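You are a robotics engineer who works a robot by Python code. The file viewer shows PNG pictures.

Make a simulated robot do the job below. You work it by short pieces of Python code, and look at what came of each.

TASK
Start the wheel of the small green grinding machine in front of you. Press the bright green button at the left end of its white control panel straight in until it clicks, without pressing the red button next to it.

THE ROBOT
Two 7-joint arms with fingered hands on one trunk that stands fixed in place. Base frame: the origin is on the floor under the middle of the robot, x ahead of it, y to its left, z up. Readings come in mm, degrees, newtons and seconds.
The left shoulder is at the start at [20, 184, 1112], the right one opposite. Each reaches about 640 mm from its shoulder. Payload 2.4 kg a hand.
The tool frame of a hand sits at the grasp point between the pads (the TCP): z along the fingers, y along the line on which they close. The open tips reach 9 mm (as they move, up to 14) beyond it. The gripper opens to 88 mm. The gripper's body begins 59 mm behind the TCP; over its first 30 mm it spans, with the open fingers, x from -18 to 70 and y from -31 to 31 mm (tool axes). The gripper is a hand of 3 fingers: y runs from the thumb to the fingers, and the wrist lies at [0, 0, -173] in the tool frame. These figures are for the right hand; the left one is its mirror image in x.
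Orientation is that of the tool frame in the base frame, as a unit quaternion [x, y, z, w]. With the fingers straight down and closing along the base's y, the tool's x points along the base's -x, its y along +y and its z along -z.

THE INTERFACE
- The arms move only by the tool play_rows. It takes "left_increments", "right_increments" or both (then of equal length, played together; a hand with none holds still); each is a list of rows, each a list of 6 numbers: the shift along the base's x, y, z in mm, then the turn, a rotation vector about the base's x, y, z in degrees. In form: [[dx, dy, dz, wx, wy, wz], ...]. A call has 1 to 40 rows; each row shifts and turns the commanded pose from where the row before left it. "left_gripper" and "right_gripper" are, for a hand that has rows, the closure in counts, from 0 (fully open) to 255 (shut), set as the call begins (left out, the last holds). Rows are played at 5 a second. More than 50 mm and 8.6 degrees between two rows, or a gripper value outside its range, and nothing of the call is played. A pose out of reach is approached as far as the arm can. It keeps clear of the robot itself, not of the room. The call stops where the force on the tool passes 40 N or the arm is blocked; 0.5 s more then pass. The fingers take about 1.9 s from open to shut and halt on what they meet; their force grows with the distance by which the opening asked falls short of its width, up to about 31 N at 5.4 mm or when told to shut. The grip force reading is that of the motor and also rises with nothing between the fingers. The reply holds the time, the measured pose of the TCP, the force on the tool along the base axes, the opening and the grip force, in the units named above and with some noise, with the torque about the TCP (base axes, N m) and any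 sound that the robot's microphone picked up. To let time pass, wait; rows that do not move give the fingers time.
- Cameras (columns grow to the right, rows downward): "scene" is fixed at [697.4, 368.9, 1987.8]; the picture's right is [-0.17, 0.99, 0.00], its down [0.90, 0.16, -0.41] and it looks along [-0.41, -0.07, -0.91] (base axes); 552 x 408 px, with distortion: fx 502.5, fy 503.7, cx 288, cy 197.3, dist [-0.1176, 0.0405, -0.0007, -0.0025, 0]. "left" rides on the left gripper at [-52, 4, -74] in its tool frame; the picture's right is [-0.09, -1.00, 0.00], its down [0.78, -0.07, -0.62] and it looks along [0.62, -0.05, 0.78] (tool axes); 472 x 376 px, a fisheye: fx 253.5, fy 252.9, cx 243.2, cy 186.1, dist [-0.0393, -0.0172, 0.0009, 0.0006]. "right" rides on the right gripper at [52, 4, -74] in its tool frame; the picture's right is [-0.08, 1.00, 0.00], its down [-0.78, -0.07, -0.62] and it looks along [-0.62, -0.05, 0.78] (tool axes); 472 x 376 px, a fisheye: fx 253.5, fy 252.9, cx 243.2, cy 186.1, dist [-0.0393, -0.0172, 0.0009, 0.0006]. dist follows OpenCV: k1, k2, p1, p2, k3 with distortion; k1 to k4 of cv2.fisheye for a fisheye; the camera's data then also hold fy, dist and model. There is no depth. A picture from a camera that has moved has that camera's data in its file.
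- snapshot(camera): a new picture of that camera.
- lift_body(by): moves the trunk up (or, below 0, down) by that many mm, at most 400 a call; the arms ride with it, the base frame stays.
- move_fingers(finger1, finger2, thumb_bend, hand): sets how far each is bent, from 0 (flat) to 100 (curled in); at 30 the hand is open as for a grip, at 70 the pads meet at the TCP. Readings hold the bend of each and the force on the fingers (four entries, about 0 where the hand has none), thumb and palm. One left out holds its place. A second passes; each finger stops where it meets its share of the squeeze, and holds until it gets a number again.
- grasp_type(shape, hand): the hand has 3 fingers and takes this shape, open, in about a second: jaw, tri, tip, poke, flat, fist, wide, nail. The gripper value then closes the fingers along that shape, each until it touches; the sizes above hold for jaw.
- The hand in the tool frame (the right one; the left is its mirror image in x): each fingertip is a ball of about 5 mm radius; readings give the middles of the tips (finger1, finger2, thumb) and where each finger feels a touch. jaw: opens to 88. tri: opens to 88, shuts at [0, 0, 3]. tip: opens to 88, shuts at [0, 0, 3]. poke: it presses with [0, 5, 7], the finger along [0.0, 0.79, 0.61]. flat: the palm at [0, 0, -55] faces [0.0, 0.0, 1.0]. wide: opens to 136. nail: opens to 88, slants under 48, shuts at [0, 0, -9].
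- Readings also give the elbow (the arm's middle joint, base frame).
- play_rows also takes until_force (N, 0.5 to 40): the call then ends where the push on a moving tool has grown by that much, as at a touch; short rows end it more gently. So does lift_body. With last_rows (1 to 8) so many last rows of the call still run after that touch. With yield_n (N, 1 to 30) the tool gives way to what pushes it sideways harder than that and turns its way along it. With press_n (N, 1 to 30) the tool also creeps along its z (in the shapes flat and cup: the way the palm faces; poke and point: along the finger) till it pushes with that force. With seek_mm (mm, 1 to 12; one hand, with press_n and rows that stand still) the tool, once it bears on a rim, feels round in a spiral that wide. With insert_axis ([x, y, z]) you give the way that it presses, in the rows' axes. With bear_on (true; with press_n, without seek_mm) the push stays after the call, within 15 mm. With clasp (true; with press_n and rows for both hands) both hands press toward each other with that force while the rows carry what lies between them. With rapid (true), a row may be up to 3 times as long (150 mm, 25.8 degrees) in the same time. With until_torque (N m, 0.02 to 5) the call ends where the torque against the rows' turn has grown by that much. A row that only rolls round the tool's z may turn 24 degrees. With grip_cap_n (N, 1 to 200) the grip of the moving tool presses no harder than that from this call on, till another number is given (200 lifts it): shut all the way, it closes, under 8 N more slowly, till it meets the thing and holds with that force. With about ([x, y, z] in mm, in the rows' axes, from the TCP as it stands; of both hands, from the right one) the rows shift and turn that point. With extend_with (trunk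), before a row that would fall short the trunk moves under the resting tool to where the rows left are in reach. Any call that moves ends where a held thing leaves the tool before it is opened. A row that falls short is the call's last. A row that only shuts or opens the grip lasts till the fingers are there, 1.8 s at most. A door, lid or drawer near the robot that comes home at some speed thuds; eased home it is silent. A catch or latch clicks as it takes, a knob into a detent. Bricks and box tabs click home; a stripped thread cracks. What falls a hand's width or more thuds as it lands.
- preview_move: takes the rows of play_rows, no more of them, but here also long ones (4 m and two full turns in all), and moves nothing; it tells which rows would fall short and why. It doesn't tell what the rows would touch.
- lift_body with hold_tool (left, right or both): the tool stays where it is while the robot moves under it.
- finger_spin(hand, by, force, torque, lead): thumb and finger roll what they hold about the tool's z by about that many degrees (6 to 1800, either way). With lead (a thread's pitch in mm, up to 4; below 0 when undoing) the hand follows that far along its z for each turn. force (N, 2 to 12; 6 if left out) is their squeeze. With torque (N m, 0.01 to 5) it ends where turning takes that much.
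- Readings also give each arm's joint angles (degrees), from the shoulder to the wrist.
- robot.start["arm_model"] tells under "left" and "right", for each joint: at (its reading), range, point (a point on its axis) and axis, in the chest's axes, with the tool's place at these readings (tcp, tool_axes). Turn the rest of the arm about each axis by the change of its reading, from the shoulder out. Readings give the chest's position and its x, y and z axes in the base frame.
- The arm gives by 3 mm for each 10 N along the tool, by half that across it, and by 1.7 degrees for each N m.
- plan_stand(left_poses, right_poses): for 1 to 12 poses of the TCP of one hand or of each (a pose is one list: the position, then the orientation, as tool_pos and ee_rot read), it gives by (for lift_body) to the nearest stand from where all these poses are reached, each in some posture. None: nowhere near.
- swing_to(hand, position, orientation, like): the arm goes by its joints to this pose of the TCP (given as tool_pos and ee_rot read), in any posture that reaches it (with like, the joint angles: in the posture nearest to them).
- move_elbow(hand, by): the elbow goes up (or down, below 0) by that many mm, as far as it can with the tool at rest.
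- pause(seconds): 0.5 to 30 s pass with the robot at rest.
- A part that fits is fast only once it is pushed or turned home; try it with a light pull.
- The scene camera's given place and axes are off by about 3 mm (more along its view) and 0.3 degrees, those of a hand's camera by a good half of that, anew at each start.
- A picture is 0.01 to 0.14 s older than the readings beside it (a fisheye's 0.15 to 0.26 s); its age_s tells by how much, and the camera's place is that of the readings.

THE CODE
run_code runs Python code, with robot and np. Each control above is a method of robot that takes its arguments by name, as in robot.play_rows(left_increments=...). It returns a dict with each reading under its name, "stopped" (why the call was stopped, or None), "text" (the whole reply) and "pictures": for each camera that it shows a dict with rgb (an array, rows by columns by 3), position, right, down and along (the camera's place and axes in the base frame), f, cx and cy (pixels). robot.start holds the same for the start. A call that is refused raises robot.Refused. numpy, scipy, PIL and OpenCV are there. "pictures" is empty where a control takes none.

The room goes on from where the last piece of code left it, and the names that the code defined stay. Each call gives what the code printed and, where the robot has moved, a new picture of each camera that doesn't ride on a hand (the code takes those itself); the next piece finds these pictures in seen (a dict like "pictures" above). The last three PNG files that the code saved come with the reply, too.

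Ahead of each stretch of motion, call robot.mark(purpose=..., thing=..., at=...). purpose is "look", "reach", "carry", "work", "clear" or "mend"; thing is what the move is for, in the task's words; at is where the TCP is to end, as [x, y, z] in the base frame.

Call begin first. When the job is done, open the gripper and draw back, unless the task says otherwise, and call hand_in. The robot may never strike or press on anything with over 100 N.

Request:
begin()

```text
The code runs in /workdir/runs/start0.
clock: 0.0
left_tool_pos: [25.1, 466.5, 1008.4]
left_ee_rot: [-0.001, 1.0, 0.0, -0.001]
left_contact_force: [0.3, 1.0, 0.6]
left_ft_torque: [-0.02, 0.02, 0.01]
left_gripper_width: 87.5
left_finger_force: 0.0
left_shape: jaw
left_bend: [30.0, 30.0, 30.0]
left_finger forces: [0.0, 0.1, 0.0, 0.0, 0.0, 0.0]
left_fingertips: [[-8.2, 48.4, 4.1], [7.6, 49.0, 3.9], [0.2, -50.4, 3.5]]
left_joint angles: [139.0, 24.3, -100.2, 115.4, 52.4, -62.2, -44.3]
left_elbow: [150.3, 307.2, 1271.7]
right_tool_pos: [273.1, 33.0, 1043.2]
right_ee_rot: [0.0, 1.0, 0.0, 0.0]
right_contact_force: [-0.2, 0.2, -0.4]
right_ft_torque: [0.01, 0.01, 0.03]
right_gripper_width: 88.0
right_finger_force: 0.2
right_shape: jaw
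right_bend: [30.0, 30.0, 30.0]
right_finger forces: [0.1, 0.0, 0.0, 0.1, 0.0, 0.0]
right_fingertips: [[7.8, 48.9, 3.9], [-8.4, 48.8, 3.9], [0.2, -50.2, 3.0]]
right_joint angles: [144.6, -4.1, 54.0, 94.8, -29.3, -62.9, -26.4]
right_elbow: [170.6, -144.1, 1295.1]
trunk travel left (down, up): [-325.0, 505.0]
chest position: [0.5, -0.3, 1111.0]
chest axes: [[1.0, 0.0004, -0.0002], [-0.0004, 1.0, -0.0002], [0.0002, 0.0002, 1.0]]
at 0 s; pictures: scene
```

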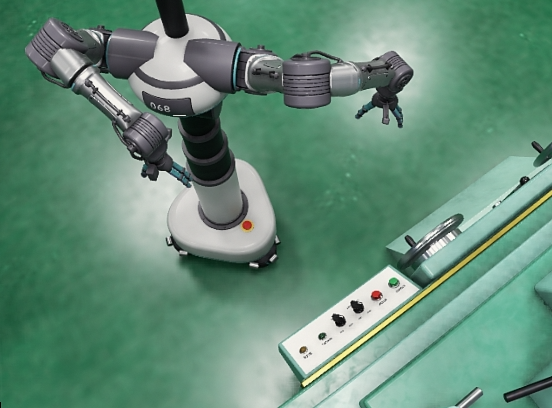

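```python
from PIL import Image
import cv2
print(robot.start.keys())
p=robot.start['pictures']['scene']
print({k:v for k,v in p.items() if k!='rgb'})
im=Image.fromarray(p['rgb'])
im.crop((260,200,480,408)).resize((1100,1040),Image.BICUBIC).save('a.png')
for c in ['left','right']:
    s=robot.snapshot(camera=c)
    q=s['pictures'][c]
    print({k:v for k,v in q.items() if k!='rgb'})
    Image.fromarray(q['rgb']).resize((944,752),Image.BICUBIC).save(c+'.png')
print(robot.start['arm_model'])
```

```text
dict_keys(['stopped', 'text', 'clock', 'left_tool_pos', 'left_ee_rot', 'left_contact_force', 'left_ft_torque', 'left_gripper_width', 'left_finger_force', 'left_shape', 'left_bend', 'left_finger forces', 'left_fingertips', 'left_joint angles', 'left_elbow', 'right_tool_pos', 'right_ee_rot', 'right_contact_force', 'right_ft_torque', 'right_gripper_width', 'right_finger_force', 'right_shape', 'right_bend', 'right_finger forces', 'right_fingertips', 'right_joint angles', 'right_elbow', 'trunk travel left (down, up)', 'chest position', 'chest axes', 'pictures', 'arm_model'])
{'position': array([ 697.4,  368.9, 1987.8]), 'right': array([-0.1708,  0.9853,  0.    ]), 'down': array([ 0.8981,  0.1557, -0.4113]), 'along': array([-0.4053, -0.0702, -0.9115]), 'f': 502.5, 'cx': 288.0, 'cy': 197.3, 'fy': 503.7, 'dist': array([-0.1176,  0.0405, -0.0007, -0.0025,  0.    ]), 'model': 'radial', 'age_s': 0.118}
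{'position': array([  79. ,  471.4, 1084.4]), 'right': array([ 8.460e-02, -9.964e-01,  7.000e-04]), 'down': array([-0.7812, -0.0659,  0.6208]), 'along': array([-0.6186, -0.0531, -0.784 ]), 'f': 253.5, 'cx': 243.2, 'cy': 186.1, 'fy': 252.9, 'dist': array([-0.0393, -0.0172,  0.0009,  0.0006]), 'model': 'fisheye', 'age_s': 0.262}
{'position': array([ 220.9,   39.9, 1117.7]), 'right': array([ 8.360e-02,  9.965e-01, -3.000e-04]), 'down': array([ 0.7799, -0.0652,  0.6225]), 'along': array([ 0.6203, -0.0523, -0.7827]), 'f': 253.5, 'cx': 243.2, 'cy': 186.1, 'fy': 252.9, 'dist': array([-0.0393, -0.0172,  0.0009,  0.0006]), 'model': 'fisheye', 'age_s': 0.182}
{'left': {'at': [138.99, 24.31, -100.21, 115.42, 52.41, -62.2, -44.29], 'range': [[-66.0, 170.0], [-23.0, 147.0], [-147.0, 147.0], [2.0, 144.0], [-164.0, 164.0], [-115.0, 115.0], [-172.0, 172.0]], 'point': [[19.8, 123.0, 0.3], [19.8, 184.1, 0.3], [62.7, 213.7, 49.6], [152.4, 306.1, 159.8], [118.4, 370.7, 141.0], [25.7, 465.8, 71.0], [25.7, 465.8, 16.0]], 'axis': [[0.0, -1.0, -0.0002], [-0.7547, -0.0001, 0.6561], [-0.5979, -0.4115, -0.6879], [-0.6949, -0.1617, 0.7007], [0.6176, -0.6334, 0.4662], [0.7159, 0.6982, 0.0004], [-0.0001, -0.0005, 1.0]], 'slides': [False, False, False, False, False, False, False], 'tcp': [25.7, 465.8, -102.0], 'tool_axes': [[-1.0, 0.0001, -0.0001], [0.0001, 1.0, 0.0005], [0.0001, 0.0005, -1.0]]}, 'right': {'at': [144.62, -4.11, 54.01, 94.83, -29.27, -62.9, -26.37], 'range': [[-66.0, 170.0], [-23.0, 147.0], [-147.0, 147.0], [2.0, 144.0], [-164.0, 164.0], [-115.0, 115.0], [-172.0, 172.0]], 'point': [[19.8, -123.4, 0.2], [19.8, -184.5, 0.2], [61.2, -179.4, 58.6], [169.6, -146.2, 184.6], [213.6, -86.2, 172.9], [272.9, 33.7, 104.7], [273.0, 33.7, 49.7]], 'axis': [[0.0, -1.0, -0.0002], [0.8154, 0.0001, -0.5788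], [0.5774, 0.0716, 0.8133], [-0.6842, 0.586, 0.4341], [0.3954, 0.7982, -0.4544], [0.8965, -0.4431, 0.0016], [0.002, 0.0005, -1.0]], 'slides': [False, False, False, False, False, False, False], 'tcp': [273.3, 33.8, -68.4], 'tool_axes': [[-1.0, -0.0011, -0.002], [-0.0011, 1.0, 0.0005], [0.002, 0.0005, -1.0]]}}
at 0 s; pictures: a.png, left.png, right.png
```

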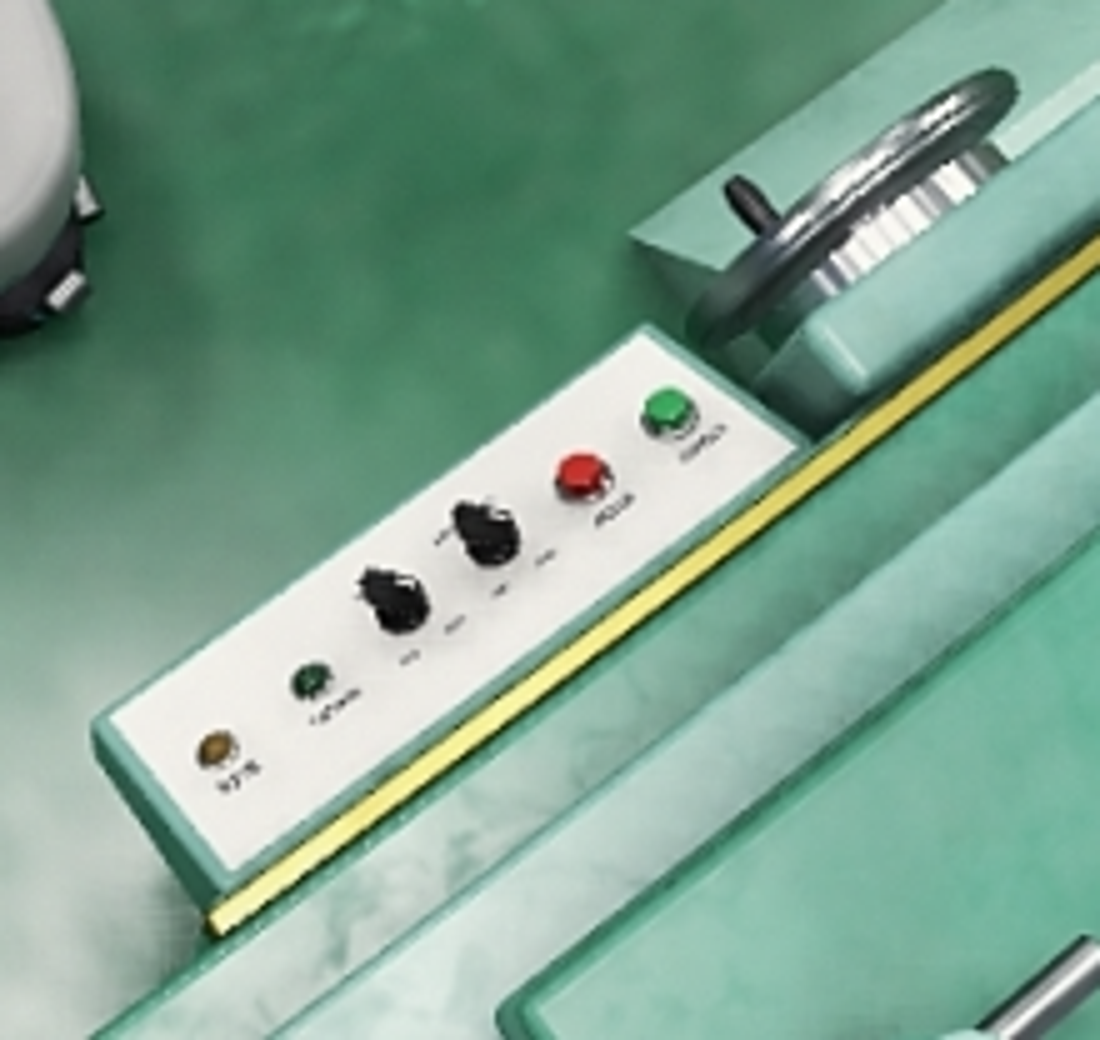

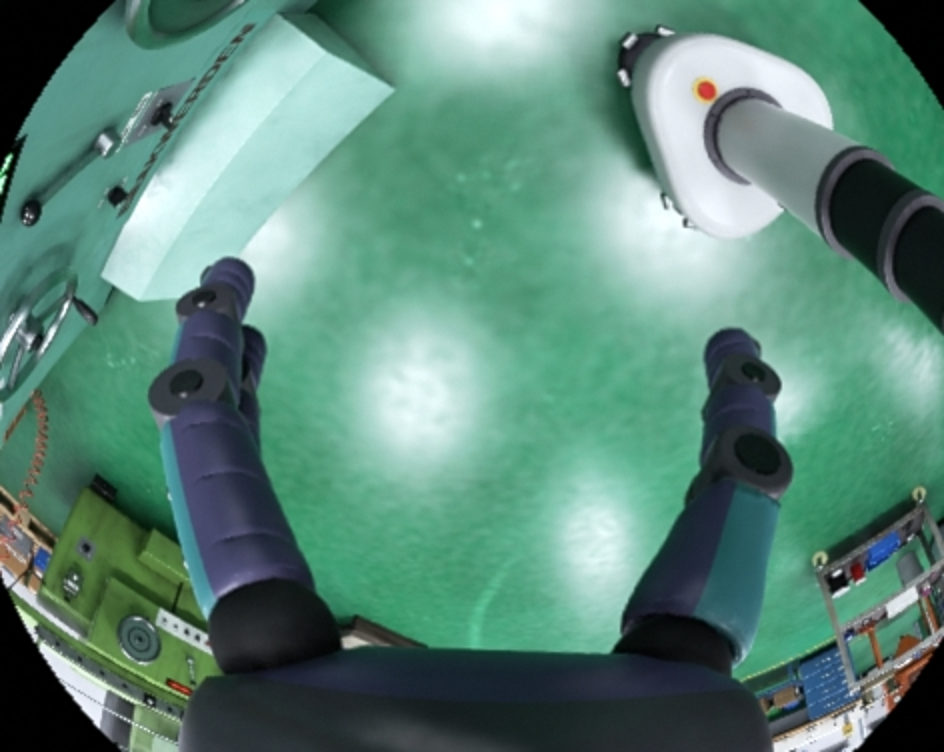

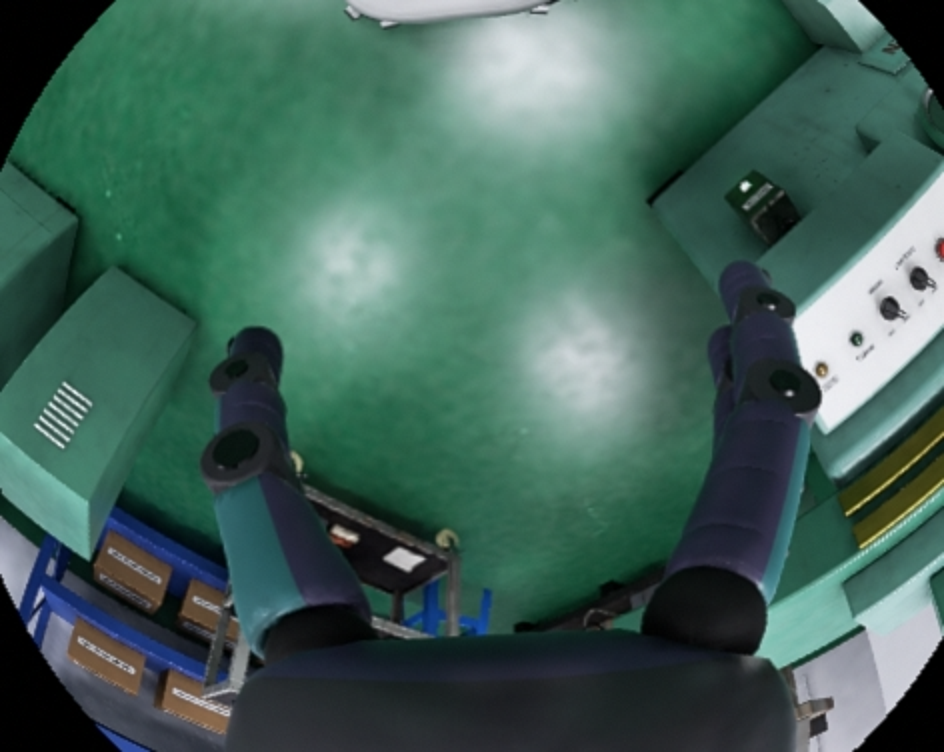

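```python
def ray(p,u,v):
    K=np.array([[p['f'],0,p['cx']],[0,p['fy'],p['cy']],[0,0,1.]])
    pt=np.array([[[u,v]]],float)
    if p['model']=='fisheye':
        xd=(u-p['cx'])/p['f'];yd=(v-p['cy'])/p['fy'];rd=np.hypot(xd,yd);k=p['dist']
        th=rd
        for i in range(50):
            th=rd/(1+k[0]*th**2+k[1]*th**4+k[2]*th**6+k[3]*th**8)
        d=np.array([np.sin(th)*xd/rd,np.sin(th)*yd/rd,np.cos(th)])
    else:
        x,y=cv2.undistortPointsIter(pt,K,np.array(p['dist']),None,None,(3,100,1e-10))[0,0] if hasattr(cv2,'undistortPointsIter') else cv2.undistortPoints(pt,K,np.array(p['dist']))[0,0]
        d=np.array([x,y,1.])
    w=d[0]*p['right']+d[1]*p['down']+d[2]*p['along']
    return np.array(p['position'],float),w/np.linalg.norm(w)
def proj(p,X):
    d=np.array(X,float)-p['position'];x,y,z=d@p['right'],d@p['down'],d@p['along'];k=p['dist']
    if p['model']=='fisheye':
        r=np.hypot(x,y);th=np.arctan2(r,z);td=th*(1+k[0]*th**2+k[1]*th**4+k[2]*th**6+k[3]*th**8)
        return np.array([p['cx']+p['f']*td*x/r,p['cy']+p['fy']*td*y/r])
    x/=z;y/=z;r2=x*x+y*y;s=1+k[0]*r2+k[1]*r2**2+k[4]*r2**3
    return np.array([p['cx']+p['f']*(x*s+2*k[2]*x*y+k[3]*(r2+2*x*x)),p['cy']+p['fy']*(y*s+k[2]*(r2+2*y*y)+2*k[3]*x*y)])
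def tri(*rays):
    A=np.zeros((3,3));b=np.zeros(3)
    for o,d in rays:
        M=np.eye(3)-np.outer(d,d);A+=M;b+=M@o
    X=np.linalg.solve(A,b)
    return X,[round(float(np.linalg.norm(np.cross(X-o,d))),1) for o,d in rays]
def avg(cam,n=8):
    L=[robot.snapshot(camera=cam)['pictures'][cam] for i in range(n)]
    q=dict(L[0]);q['rgb']=np.mean([l['rgb'].astype(float) for l in L],0).round().astype(np.uint8)
    for k in ['position','right','down','along']: q[k]=np.mean([l[k] for l in L],0)
    return q
def crop(p,box,s,name):
    from PIL import ImageDraw
    im=Image.fromarray(p['rgb']).crop(box).resize(((box[2]-box[0])*s,(box[3]-box[1])*s),Image.BICUBIC)
    im.save(name);return im
S0=avg('scene');R0=avg('right');L0=avg('left')
crop(R0,(372,60,472,260),5,'r.png')
crop(S0,(270,250,430,400),7,'s.png')
Image.fromarray(S0['rgb']).resize((1104,816),Image.BICUBIC).save('a.png')
```

```text
at 0 s; pictures: r.png, s.png, a.png
```

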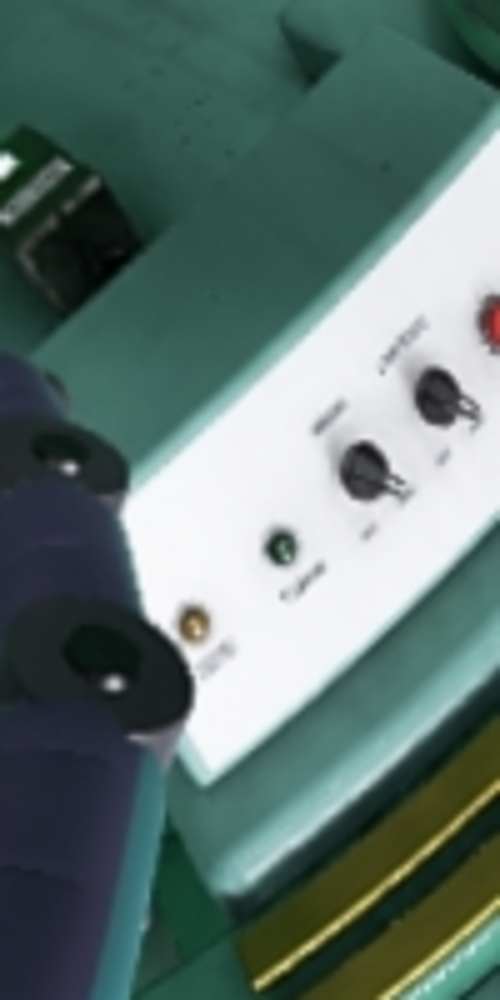

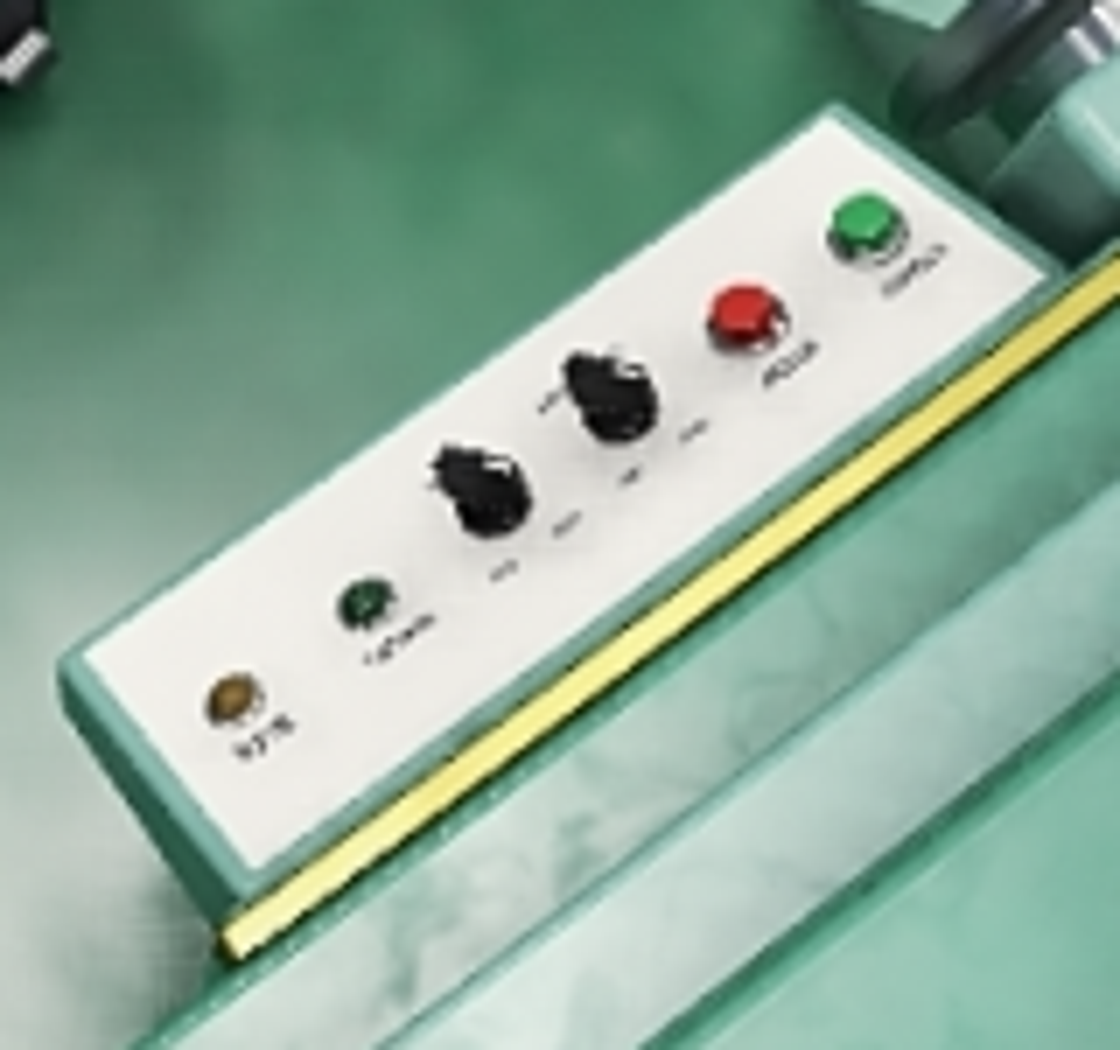

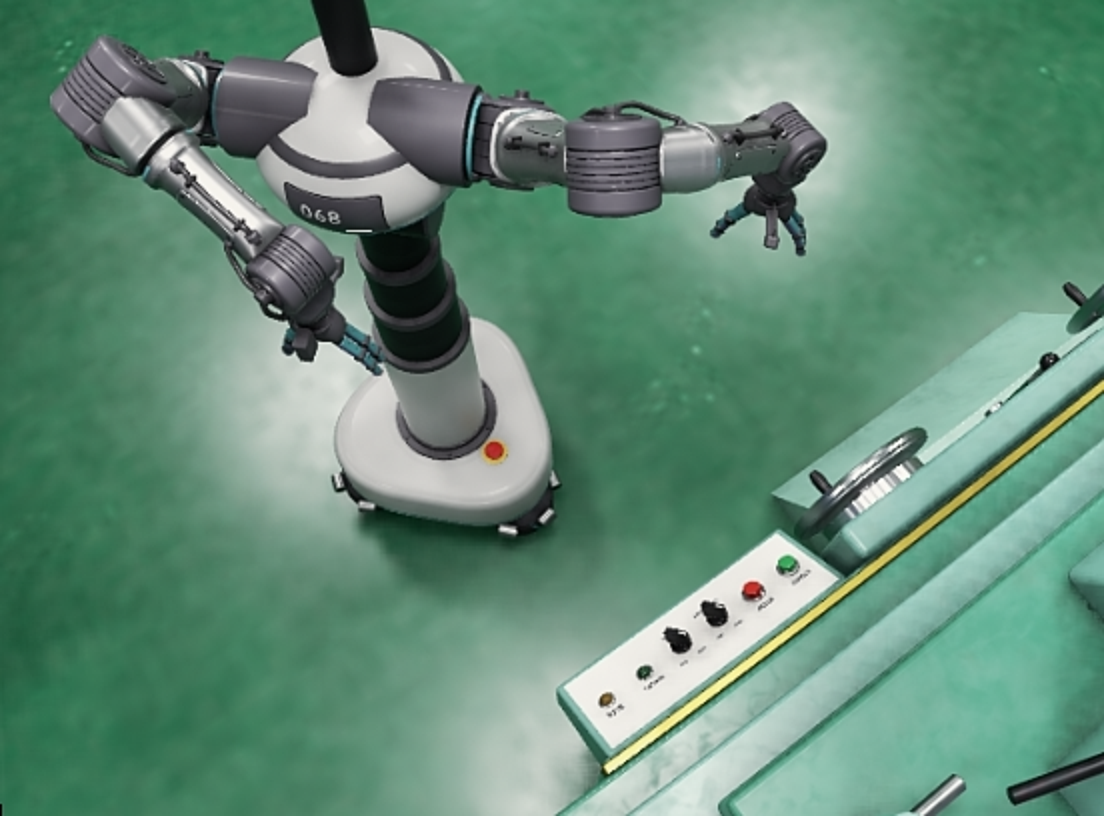

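```python
def sp(x,y): return (270+x/7-.5,250+y/7-.5)
def rp(x,y): return (372+x/5-.5,60+y/5-.5)
pairs={'amber':((232,698),(193,624)),'glamp':((364,602),(282,548)),'red':((745,312),(502,322)),
'corner_far':((254,870),(206,785)),'corner_near':((83,655),(122,512)),'txt1':((265,738),(215,660)),'txt2':((400,641),(303,582)),'k1':((504,571),(370,532)),'k2':((629,477),(444,457)),'lab':((555,400),(402,345))}
P={}
for k,(a,b) in pairs.items():
    X,e=tri(ray(S0,*sp(*a)),ray(R0,*rp(*b)));P[k]=X;print(k,X.round(1),e)
```

```text
amber [534.  378.3 756.4] [2.2, 2.2]
glamp [494.2 417.9 757.4] [2.4, 2.4]
red [372.  536.  759.3] [1.6, 1.6]
corner_far [594.3 392.  796.5] [0.6, 0.6]
corner_near [511.3 335.7 716.5] [18.5, 18.5]
txt1 [546.8 391.1 766.9] [1.8, 1.8]
txt2 [506.8 431.5 766.3] [2.2, 2.2]
k1 [478.  463.  770.3] [2.3, 2.3]
k2 [438.5 501.7 770.6] [2.8, 2.8]
lab [404.2 478.2 738.1] [7.8, 7.8]
at 0 s; pictures: none, as the robot has not moved
```

```python
from scipy.optimize import least_squares
cs=[sp(83,655),sp(832,113),sp(1047,274),sp(254,870)]
def frame(yaw,tilt):
    u=np.array([np.cos(yaw),np.sin(yaw),0]); h=np.array([np.sin(yaw),-np.cos(yaw),0]) # h inward
    v=h*np.cos(tilt)+np.array([0,0,np.sin(tilt)]); n=np.cross(v,u)
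    return u,v,n
def edge_res(p,A,B,pt):
    o,d=ray(p,*pt);nn=np.cross(A-o,B-o);nn/=np.linalg.norm(nn);return (d@nn)*p['f']
near=[rp(130,500),rp(300,345),rp(490,150)];far=[rp(206,785),rp(350,660),rp(495,520)]
def corners(x):
    u,v,n=frame(x[3],x[4]);c=x[:3]
    return [c,c+u*x[5],c+u*x[5]+v*x[6],c+v*x[6]]
def res(x):
    C=corners(x);r=[]
    for c,q in zip(C,cs): r+=list(proj(S0,c)-q)
    r+=list(proj(R0,C[3])-rp(206,785))
    for pt in near: r.append(0.5*edge_res(R0,C[0],C[1],pt))
    for pt in far: r.append(0.5*edge_res(R0,C[3],C[2],pt))
    return np.array(r)
f=least_squares(res,[520,330,720,np.radians(135),.6,340,110])
print(f.x[:3],np.degrees(f.x[3:5]),f.x[5:],f.fun.round(2))
u,v,n=frame(*f.x[3:5]);print(u,v,n);C=corners(f.x);print(np.round(C))
for h in [0,8,12,16]:
    for nm,pt in [('g',sp(866,220)),('r',sp(745,312))]:
        o,d=ray(S0,*pt);t=((C[0]+h*n-o)@n)/(d@n);X=o+t*d;print(h,nm,X.round(1),((X-C[0])@u).round(1),((X-C[0])@v).round(1))
for k in P: print(k,((P[k]-C[0])@np.array([u,v,n]).T).round(1))
```

```text
[524.40413636 322.25511635 717.99157696] [134.94317694  38.37161583] [342.28406541 125.83780452] [-0.1  -0.11 -0.27  0.28  0.33 -0.15 -0.23  0.12  0.14 -0.27 -0.34 -0.21
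  0.31  0.06 -0.19  0.03]
[-0.70640516  0.70780771  0.        ] [0.554922   0.55382241 0.62075946] [-0.43937833 -0.43850769  0.78400108]
[[524. 322. 718.]
 [283. 565. 718.]
 [352. 634. 796.]
 [594. 392. 796.]]
0 g [330.7 576.2 751.5] 316.6 53.9
0 r [371.6 536.1 752. ] 259.3 54.8
8 g [333.9 574.4 762.5] 313.0 61.5
8 r [374.5 534.7 763. ] 256.2 62.4
12 g [335.6 573.4 768. ] 311.2 65.3
12 r [376.  533.9 768.5] 254.7 66.2
16 g [337.2 572.5 773.5] 309.4 69.2
16 r [377.4 533.2 774. ] 253.1 70.0
amber [32.9 60.2  1.3]
glamp [89.  60.7  2.3]
red [258.9  59.4   5.6]
corner_far [ -0.  126.1   0.2]
corner_near [18.8 -0.7 -1.3]
txt1 [32.9 80.9 -1.7]
txt2 [89.8 80.7 -2.3]
k1 [132.4  84.7  -0.3]
k2 [187.7  84.3   0.3]
lab [195.3  32.1   0.2]
at 0 s; pictures: none, as the robot has not moved
```

```python
B=np.array([334.3,574.2,763.9])
robot.mark(purpose="reach",thing="bright green button",at=(B+n*70).round().tolist())
r=robot.grasp_type(shape="poke",hand="left")
print(r['text'])
L1=avg('left',4);S1=avg('scene',4)
Image.fromarray(L1['rgb']).resize((944,752),Image.BICUBIC).save('left.png')
crop(S1,(335,40,435,140),8,'s.png')
```

```text
clock: 1.6
left_tool_pos: [25.2, 466.5, 1008.4]
left_ee_rot: [-0.001, 1.0, 0.0, -0.001]
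left_contact_force: [0.3, 0.8, -0.1]
left_ft_torque: [0.04, -0.01, 0.02]
left_gripper_width: 0.0
left_finger_force: 0.0
left_shape: poke
left_bend: [79.0, 79.0, 99.0]
left_finger forces: [0.1, 0.0, 0.0, 0.1, 0.0, 0.0]
left_fingertips: [[-8.6, 6.4, -17.8], [7.8, 6.3, -17.8], [-0.1, 5.8, 1.1]]
left_joint angles: [139.0, 24.3, -100.2, 115.4, 52.4, -62.2, -44.3]
left_elbow: [153.1, 305.2, 1271.1]
right_tool_pos: [273.2, 32.9, 1043.2]
right_ee_rot: [0.0, 1.0, 0.0, 0.0]
right_contact_force: [0.7, 0.5, 0.9]
right_ft_torque: [-0.01, -0.01, -0.02]
right_gripper_width: 88.0
right_finger_force: 0.2
right_shape: jaw
right_bend: [30.0, 30.0, 30.0]
right_finger forces: [0.0, 0.0, 0.0, 0.0, 0.0, 0.0]
right_fingertips: [[7.8, 48.9, 3.9], [-8.4, 48.8, 3.9], [0.2, -50.2, 3.0]]
right_joint angles: [144.6, -4.1, 54.0, 94.8, -29.3, -62.9, -26.4]
right_elbow: [170.6, -144.1, 1295.1]
trunk travel left (down, up): [-325.0, 505.0]
chest position: [0.5, -0.3, 1111.0]
chest axes: [[1.0, 0.0, -0.0002], [0.0, 1.0, -0.0002], [0.0002, 0.0002, 1.0]]
at 2 s; pictures: scene, left.png, s.png
```

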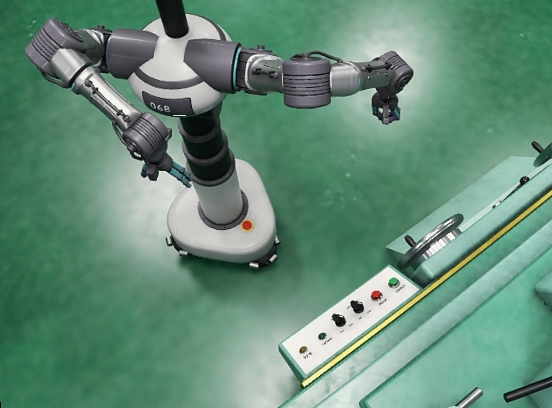

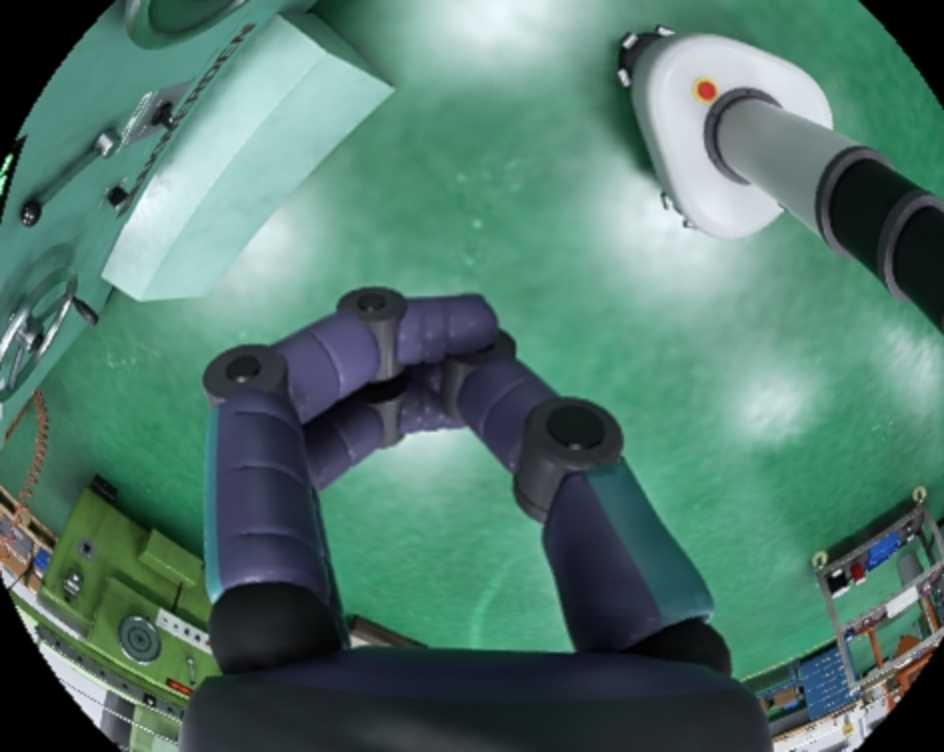

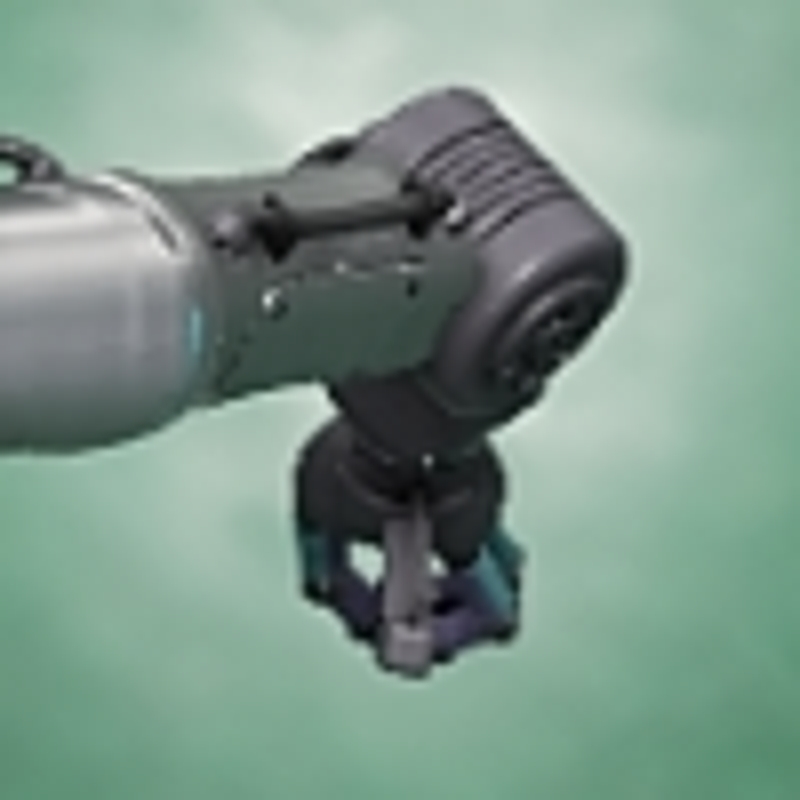

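```python
from scipy.spatial.transform import Rotation as Rot
from PIL import ImageDraw
s=robot.snapshot(camera='left');print(s['text']);q=s['pictures']['left'];print(q['age_s'])
def overlay(q,pts,name,box=(0,0,472,376),sc=2):
    im=crop(q,box,sc,name);d=ImageDraw.Draw(im)
    for X in pts:
        a=(proj(q,X)+.5-np.array(box[:2]))*sc
        d.ellipse([a[0]-3,a[1]-3,a[0]+3,a[1]+3],outline='yellow')
    im.save(name)
Rm=Rot.from_quat(r['left_ee_rot']).as_matrix();T=np.array(r['left_tool_pos'])
overlay(q,[T+Rm@np.array(t) for t in r['left_fingertips']],'left.png',(90,100,380,340),4)
```

```text
taken
0.26
at 2 s; pictures: left.png
```

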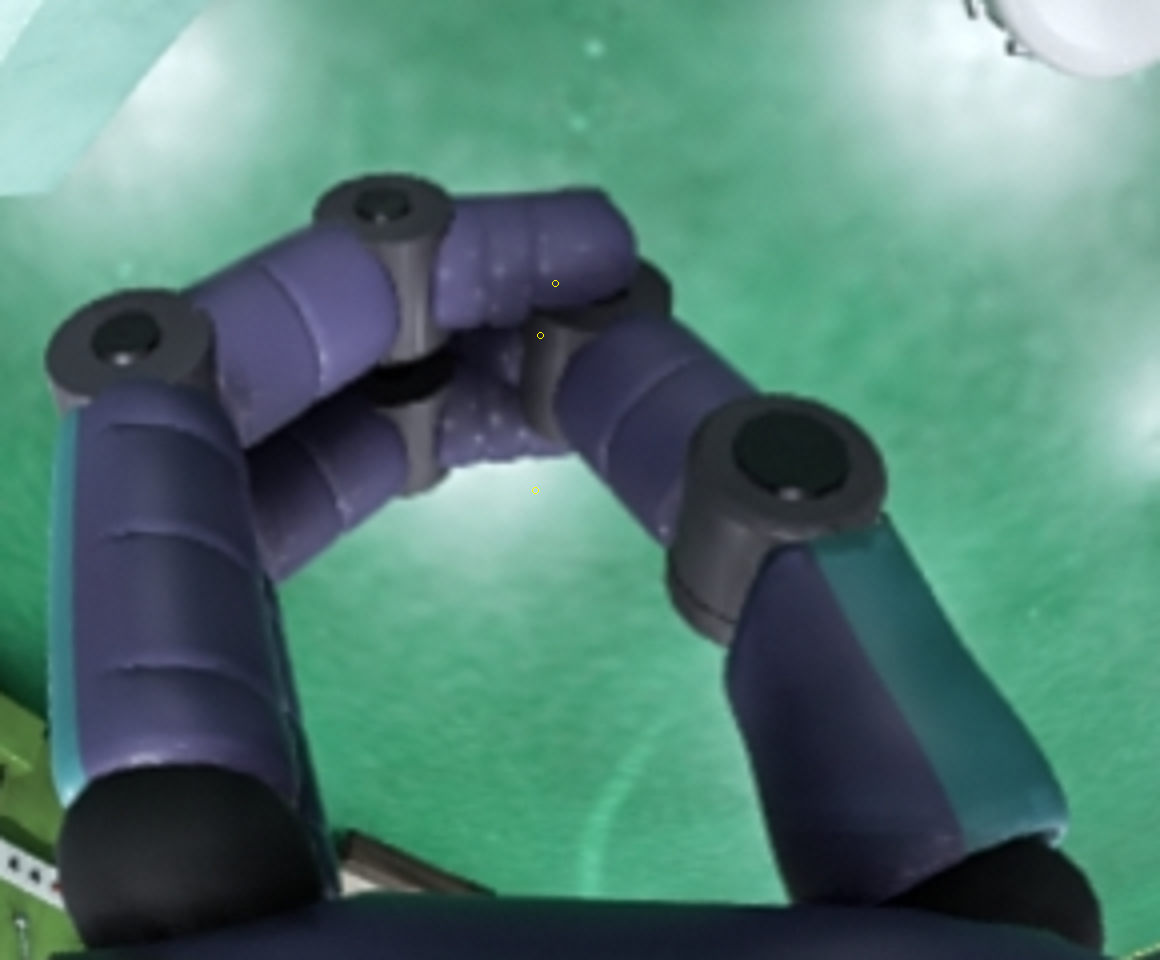

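```python
tip=np.array([0,5.8,6.1])
R0m=Rot.from_quat(r['left_ee_rot']);z0=R0m.apply([0,0,1.])
ax=np.cross(z0,-n);ang=np.arctan2(np.linalg.norm(ax),z0@-n);rv=ax/np.linalg.norm(ax)*ang
Rg=Rot.from_rotvec(rv)*R0m
pre=B+n*55-Rg.apply(tip);T0=np.array(r['left_tool_pos'])
N=14
t=np.linspace(0,1,N+1);sm=t*t*(3-2*t)
c1=pre+n*110
path=np.array([(1-s)**2*T0+2*s*(1-s)*c1+s*s*pre for s in sm])
rows=[list(path[i+1]-path[i])+list(np.degrees(rv)*(sm[i+1]-sm[i])) for i in range(N)]
print(np.round(rows,1),np.linalg.norm(np.array(rows)[:,:3],axis=1).round(1),pre,Rg.as_quat())
pv=robot.preview_move(left_increments=[[float(a) for a in x] for x in rows]+[[float(a) for a in -n*65]+[0,0,0]])
print(pv['text'] if isinstance(pv,dict) else pv)
```

```text
[[  6.8   0.8  -3.3   0.4  -0.4  -0. ]
 [ 18.6   2.3  -9.1   1.1  -1.1  -0. ]
 [ 27.4   3.7 -13.9   1.7  -1.7  -0. ]
 [ 32.9   4.9 -17.4   2.2  -2.2  -0. ]
 [ 35.3   6.1 -19.8   2.5  -2.5  -0. ]
 [ 34.8   7.1 -21.2   2.8  -2.8  -0. ]
 [ 32.2   7.8 -21.5   2.9  -2.9  -0. ]
 [ 28.    8.3 -20.9   2.9  -2.9  -0. ]
 [ 22.9   8.4 -19.5   2.8  -2.8  -0. ]
 [ 17.5   8.1 -17.3   2.5  -2.5  -0. ]
 [ 12.5   7.2 -14.5   2.2  -2.2  -0. ]
 [  8.1   5.8 -11.1   1.7  -1.7  -0. ]
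 [  4.5   3.9  -7.1   1.1  -1.1  -0. ]
 [  1.4   1.4  -2.5   0.4  -0.4  -0. ]] [ 7.6 20.9 30.9 37.5 40.9 41.4 39.5 35.9 31.2 25.9 20.4 14.9  9.3  3.2] [308.08818271 542.23139541 809.26296898] [-7.12485229e-04  9.44457532e-01  2.31972304e-01  2.32783832e-01]
every row is in reach
left fingertips at the last pose, as now bent (base frame): [[336.0, 567.0, 780.0], [322.0, 569.0, 772.0], [337.0, 575.0, 761.0]]
at 2 s; pictures: scene
```

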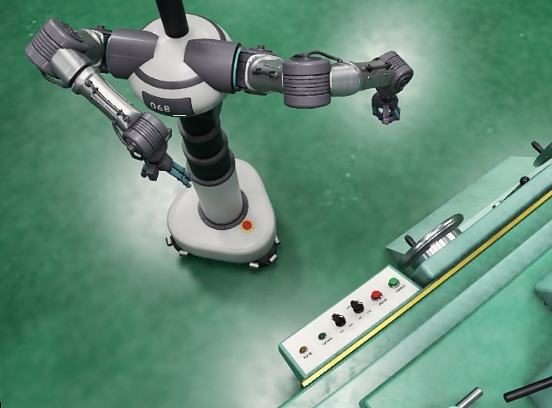

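```python
robot.mark(purpose="reach",thing="bright green button",at=pre.round(1).tolist())
r=robot.play_rows(left_increments=[[float(a) for a in x] for x in rows])
print(r['text'])
L2=avg('left',6);S2=avg('scene',4)
Rm=Rot.from_quat(r['left_ee_rot']).as_matrix();T=np.array(r['left_tool_pos'])
overlay(L2,[T+Rm@np.array(t) for t in r['left_fingertips']]+[B]+list(C),'left.png',sc=2)
crop(L2,(160,40,320,240),6,'l2.png')
crop(S2,(320,190,480,350),6,'s.png')
```

```text
clock: 4.8
left_tool_pos: [308.6, 541.2, 809.8]
left_ee_rot: [-0.001, 0.944, 0.233, 0.232]
left_contact_force: [-0.1, 0.4, -0.3]
left_ft_torque: [-0.02, 0.0, 0.02]
left_gripper_width: 0.0
left_finger_force: 0.0
left_shape: poke
left_bend: [80.0, 80.0, 34.0]
left_finger forces: [0.1, 0.0, 0.1, 0.0, 0.0, 0.0]
left_fingertips: [[-7.7, 6.9, -21.7], [8.2, 7.5, -22.3], [-0.2, 0.0, 3.1]]
left_joint angles: [95.6, 29.9, -37.9, 78.2, 136.4, -30.1, -64.3]
left_elbow: [218.9, 319.0, 1111.4]
right_tool_pos: [273.4, 33.2, 1043.0]
right_ee_rot: [0.0, 1.0, 0.0, 0.0]
right_contact_force: [0.7, 0.0, -0.3]
right_ft_torque: [-0.05, 0.02, -0.01]
right_gripper_width: 88.0
right_finger_force: 0.0
right_shape: jaw
right_bend: [30.0, 30.0, 30.0]
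right_finger forces: [0.1, 0.0, 0.0, 0.0, 0.0, 0.1]
right_fingertips: [[7.8, 48.9, 3.9], [-8.4, 48.8, 3.9], [0.2, -50.2, 3.0]]
right_joint angles: [144.5, -4.2, 53.9, 94.8, -29.3, -62.7, -26.4]
right_elbow: [167.4, -145.0, 1294.2]
left joints allow a turn about the tool's z of: [170.0, -300.0]
trunk travel left (down, up): [-325.0, 505.0]
chest position: [0.3, -0.2, 1112.0]
chest axes: [[1.0, 0.0, -0.0003], [0.0, 1.0, -0.0002], [0.0003, 0.0002, 1.0]]
at 5 s; pictures: scene, left.png, l2.png, s.png
```

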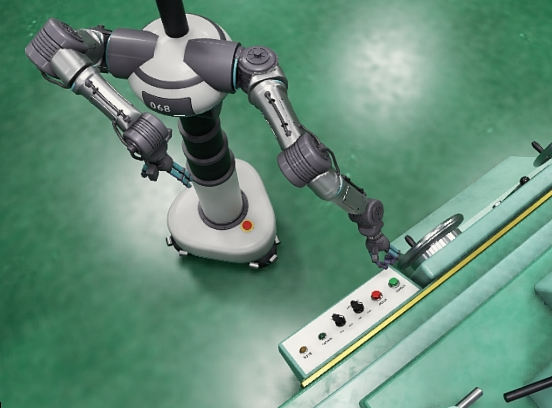

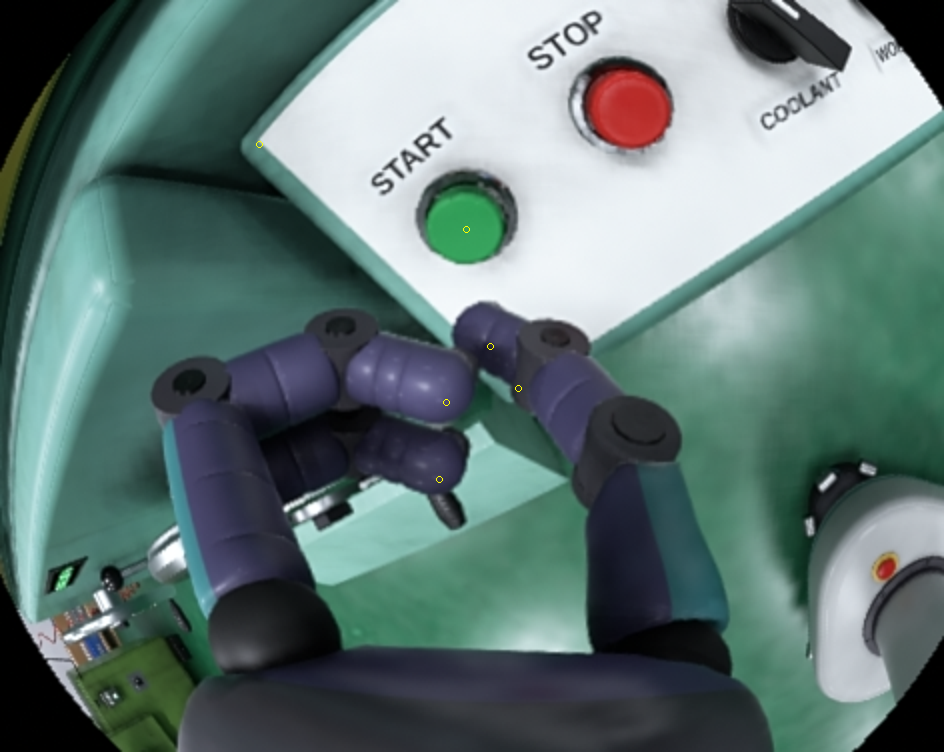

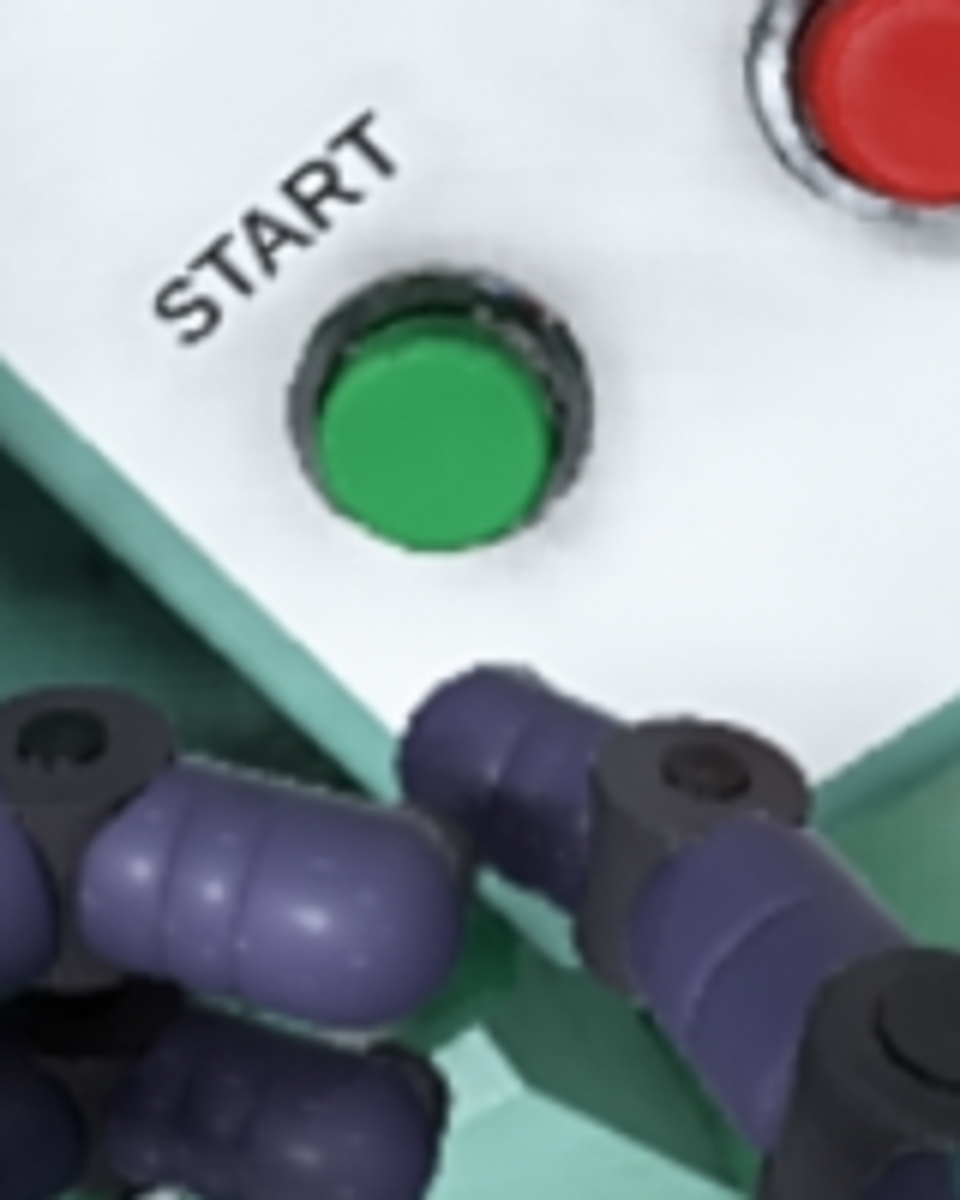

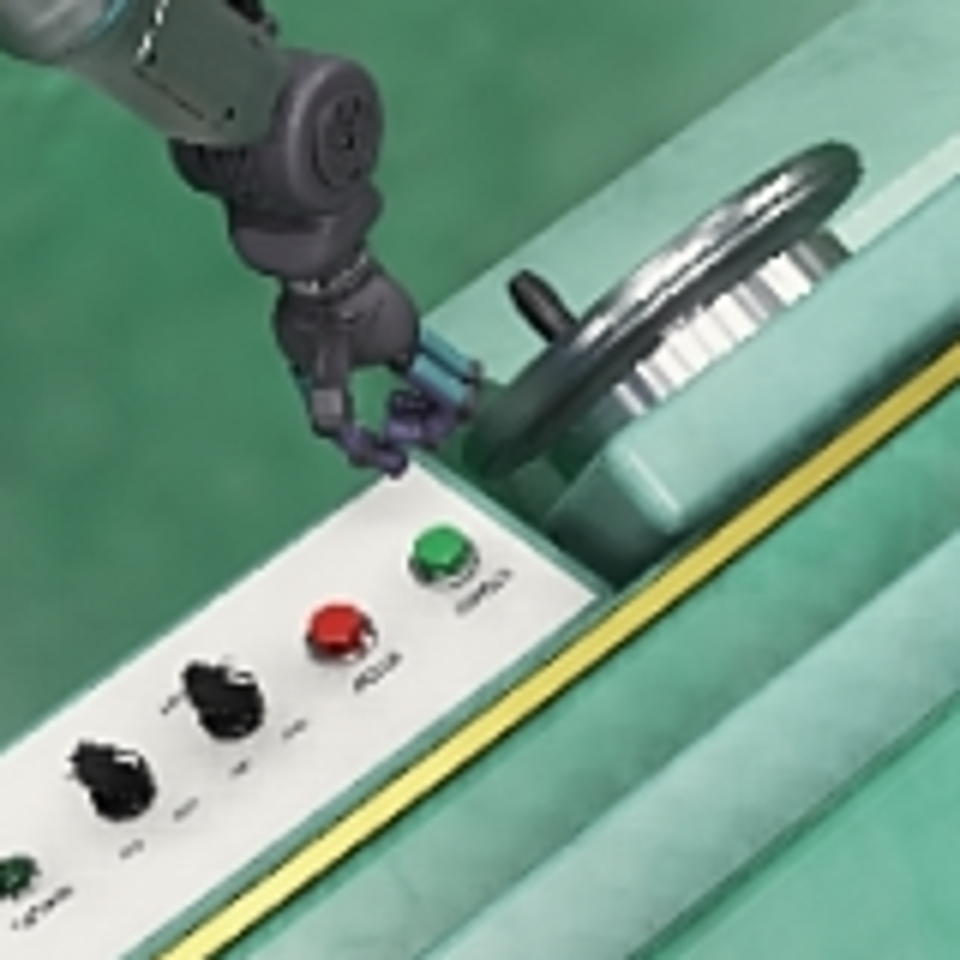

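```python
g=(160+435/6-.5,40+441/6-.5)
Bg,e=tri(ray(L2,*g),ray(S0,*sp(866,220)));print(Bg,e,(Bg-C[0])@np.array([u,v,n]).T)
Br,e=tri(ray(L2,630/2-.5,108/2-.5),ray(S0,*sp(745,312)));print(Br,e,(Br-C[0])@np.array([u,v,n]).T)
Cc,e=tri(ray(L2,259/2-.5,142/2-.5),ray(S0,*cs[2]));print(Cc,e,(Cc-C[0])@np.array([u,v,n]).T)
o,d=ray(L2,*g);Bh=o+d*((Bg-o)@d);print(Bh,'diam',np.linalg.norm(Bh-o)*np.linalg.norm(ray(L2,160+320/6-.5,g[1])[1]-ray(L2,160+550/6-.5,g[1])[1]))
ball=T+Rm@np.array(r['left_fingertips'][2]);print(ball,(Bh-ball)@np.array([u,v,n]).T, Rm[:,2]@-n)
```

```text
[334.88293273 573.84946049 765.81406871] [0.1, 0.1] [311.95917191  63.85536344  10.43834094]
[375.39764882 533.72412813 766.10624186] [0.5, 0.5] [254.93834793  64.29693199  10.46138337]
[353.00478479 633.37606901 797.0518562 ] [0.2, 0.2] [341.29119433 126.26989968   0.86357524]
[334.84269609 573.89298644 765.83330232] diam 21.612441894215085
[310.13587691 542.54490468 807.45856592] [  4.73538927   5.23235131 -57.23626737] 0.9999963994327862
at 5 s; pictures: none, as the robot has not moved
```

```python
dlt=Bh-ball; lat=dlt-(dlt@n)*n; gap=-(dlt@n)-5
w=np.array([.12,.26,.28,.22,.12]); wl=np.array([.2,.4,.3,.1,0])
rows=[[float(a) for a in (-n*(gap-8)*w[i]+lat*wl[i])]+[0,0,0] for i in range(5)]
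rows+=[[float(a) for a in -n*2.0]+[0,0,0] for i in range(3)]+[[float(a) for a in -n*1.0]+[0,0,0] for i in range(12)]
robot.mark(purpose="work",thing="bright green button",at=(T+lat-n*(gap+4)).round(1).tolist())
r=robot.play_rows(left_increments=rows,until_force=9)
print(r['text'])
Rm=Rot.from_quat(r['left_ee_rot']).as_matrix();T=np.array(r['left_tool_pos'])
ball=T+Rm@np.array(r['left_fingertips'][2]);print('ball rel. button',(ball-Bh)@np.array([u,v,n]).T)
L3=avg('left',4);S3=avg('scene',4)
Image.fromarray(L3['rgb']).resize((944,752),Image.BICUBIC).save('left.png')
crop(S3,(270,220,450,400),6,'s.png')
```

```text
clock: 8.2
left_tool_pos: [330.2, 569.4, 775.2]
left_ee_rot: [-0.001, 0.944, 0.233, 0.232]
left_contact_force: [-2.6, -1.6, 3.3]
left_ft_torque: [0.03, 0.02, 0.01]
left_gripper_width: 0.0
left_finger_force: 0.1
left_shape: poke
left_bend: [80.0, 80.0, 92.0]
left_finger forces: [0.1, 0.1, 0.1, 0.0, 4.6, 0.0]
left_fingertips: [[-7.7, 6.9, -21.7], [8.2, 7.5, -22.3], [0.0, 1.5, 1.6]]
left_touch: [-, -, [0.7, 3.6, 7.4]]
left_joint angles: [81.7, 38.6, -25.3, 51.8, 116.9, -19.8, -46.5]
left_elbow: [195.1, 340.9, 1060.1]
right_tool_pos: [273.1, 33.0, 1043.0]
right_ee_rot: [0.0, 1.0, 0.0, 0.0]
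right_contact_force: [-0.5, 0.2, 0.7]
right_ft_torque: [-0.01, 0.01, -0.02]
right_gripper_width: 88.0
right_finger_force: 0.0
right_shape: jaw
right_bend: [30.0, 30.0, 30.0]
right_finger forces: [0.1, 0.0, 0.1, 0.1, 0.0, 0.0]
right_fingertips: [[7.8, 48.9, 3.9], [-8.4, 48.8, 3.9], [0.2, -50.2, 3.0]]
right_joint angles: [144.5, -4.2, 53.9, 94.8, -29.3, -62.7, -26.4]
right_elbow: [168.7, -146.3, 1295.2]
left joints allow a turn about the tool's z of: [180.0, -300.0]
trunk travel left (down, up): [-326.0, 504.0]
chest position: [-0.1, -0.5, 1112.0]
chest axes: [[1.0, 0.0001, 0.0001], [-0.0001, 1.0, 0.0002], [-0.0001, -0.0002, 1.0]]
heard: click
stopped in row 10 (left hand): the force on the tool changed by as much as was asked; the commanded pose now lies on the row's line, as far along as the tool got
ball rel. button [1.16661917 1.8091327  9.75704967]
at 9 s; pictures: scene, left.png, s.png
```

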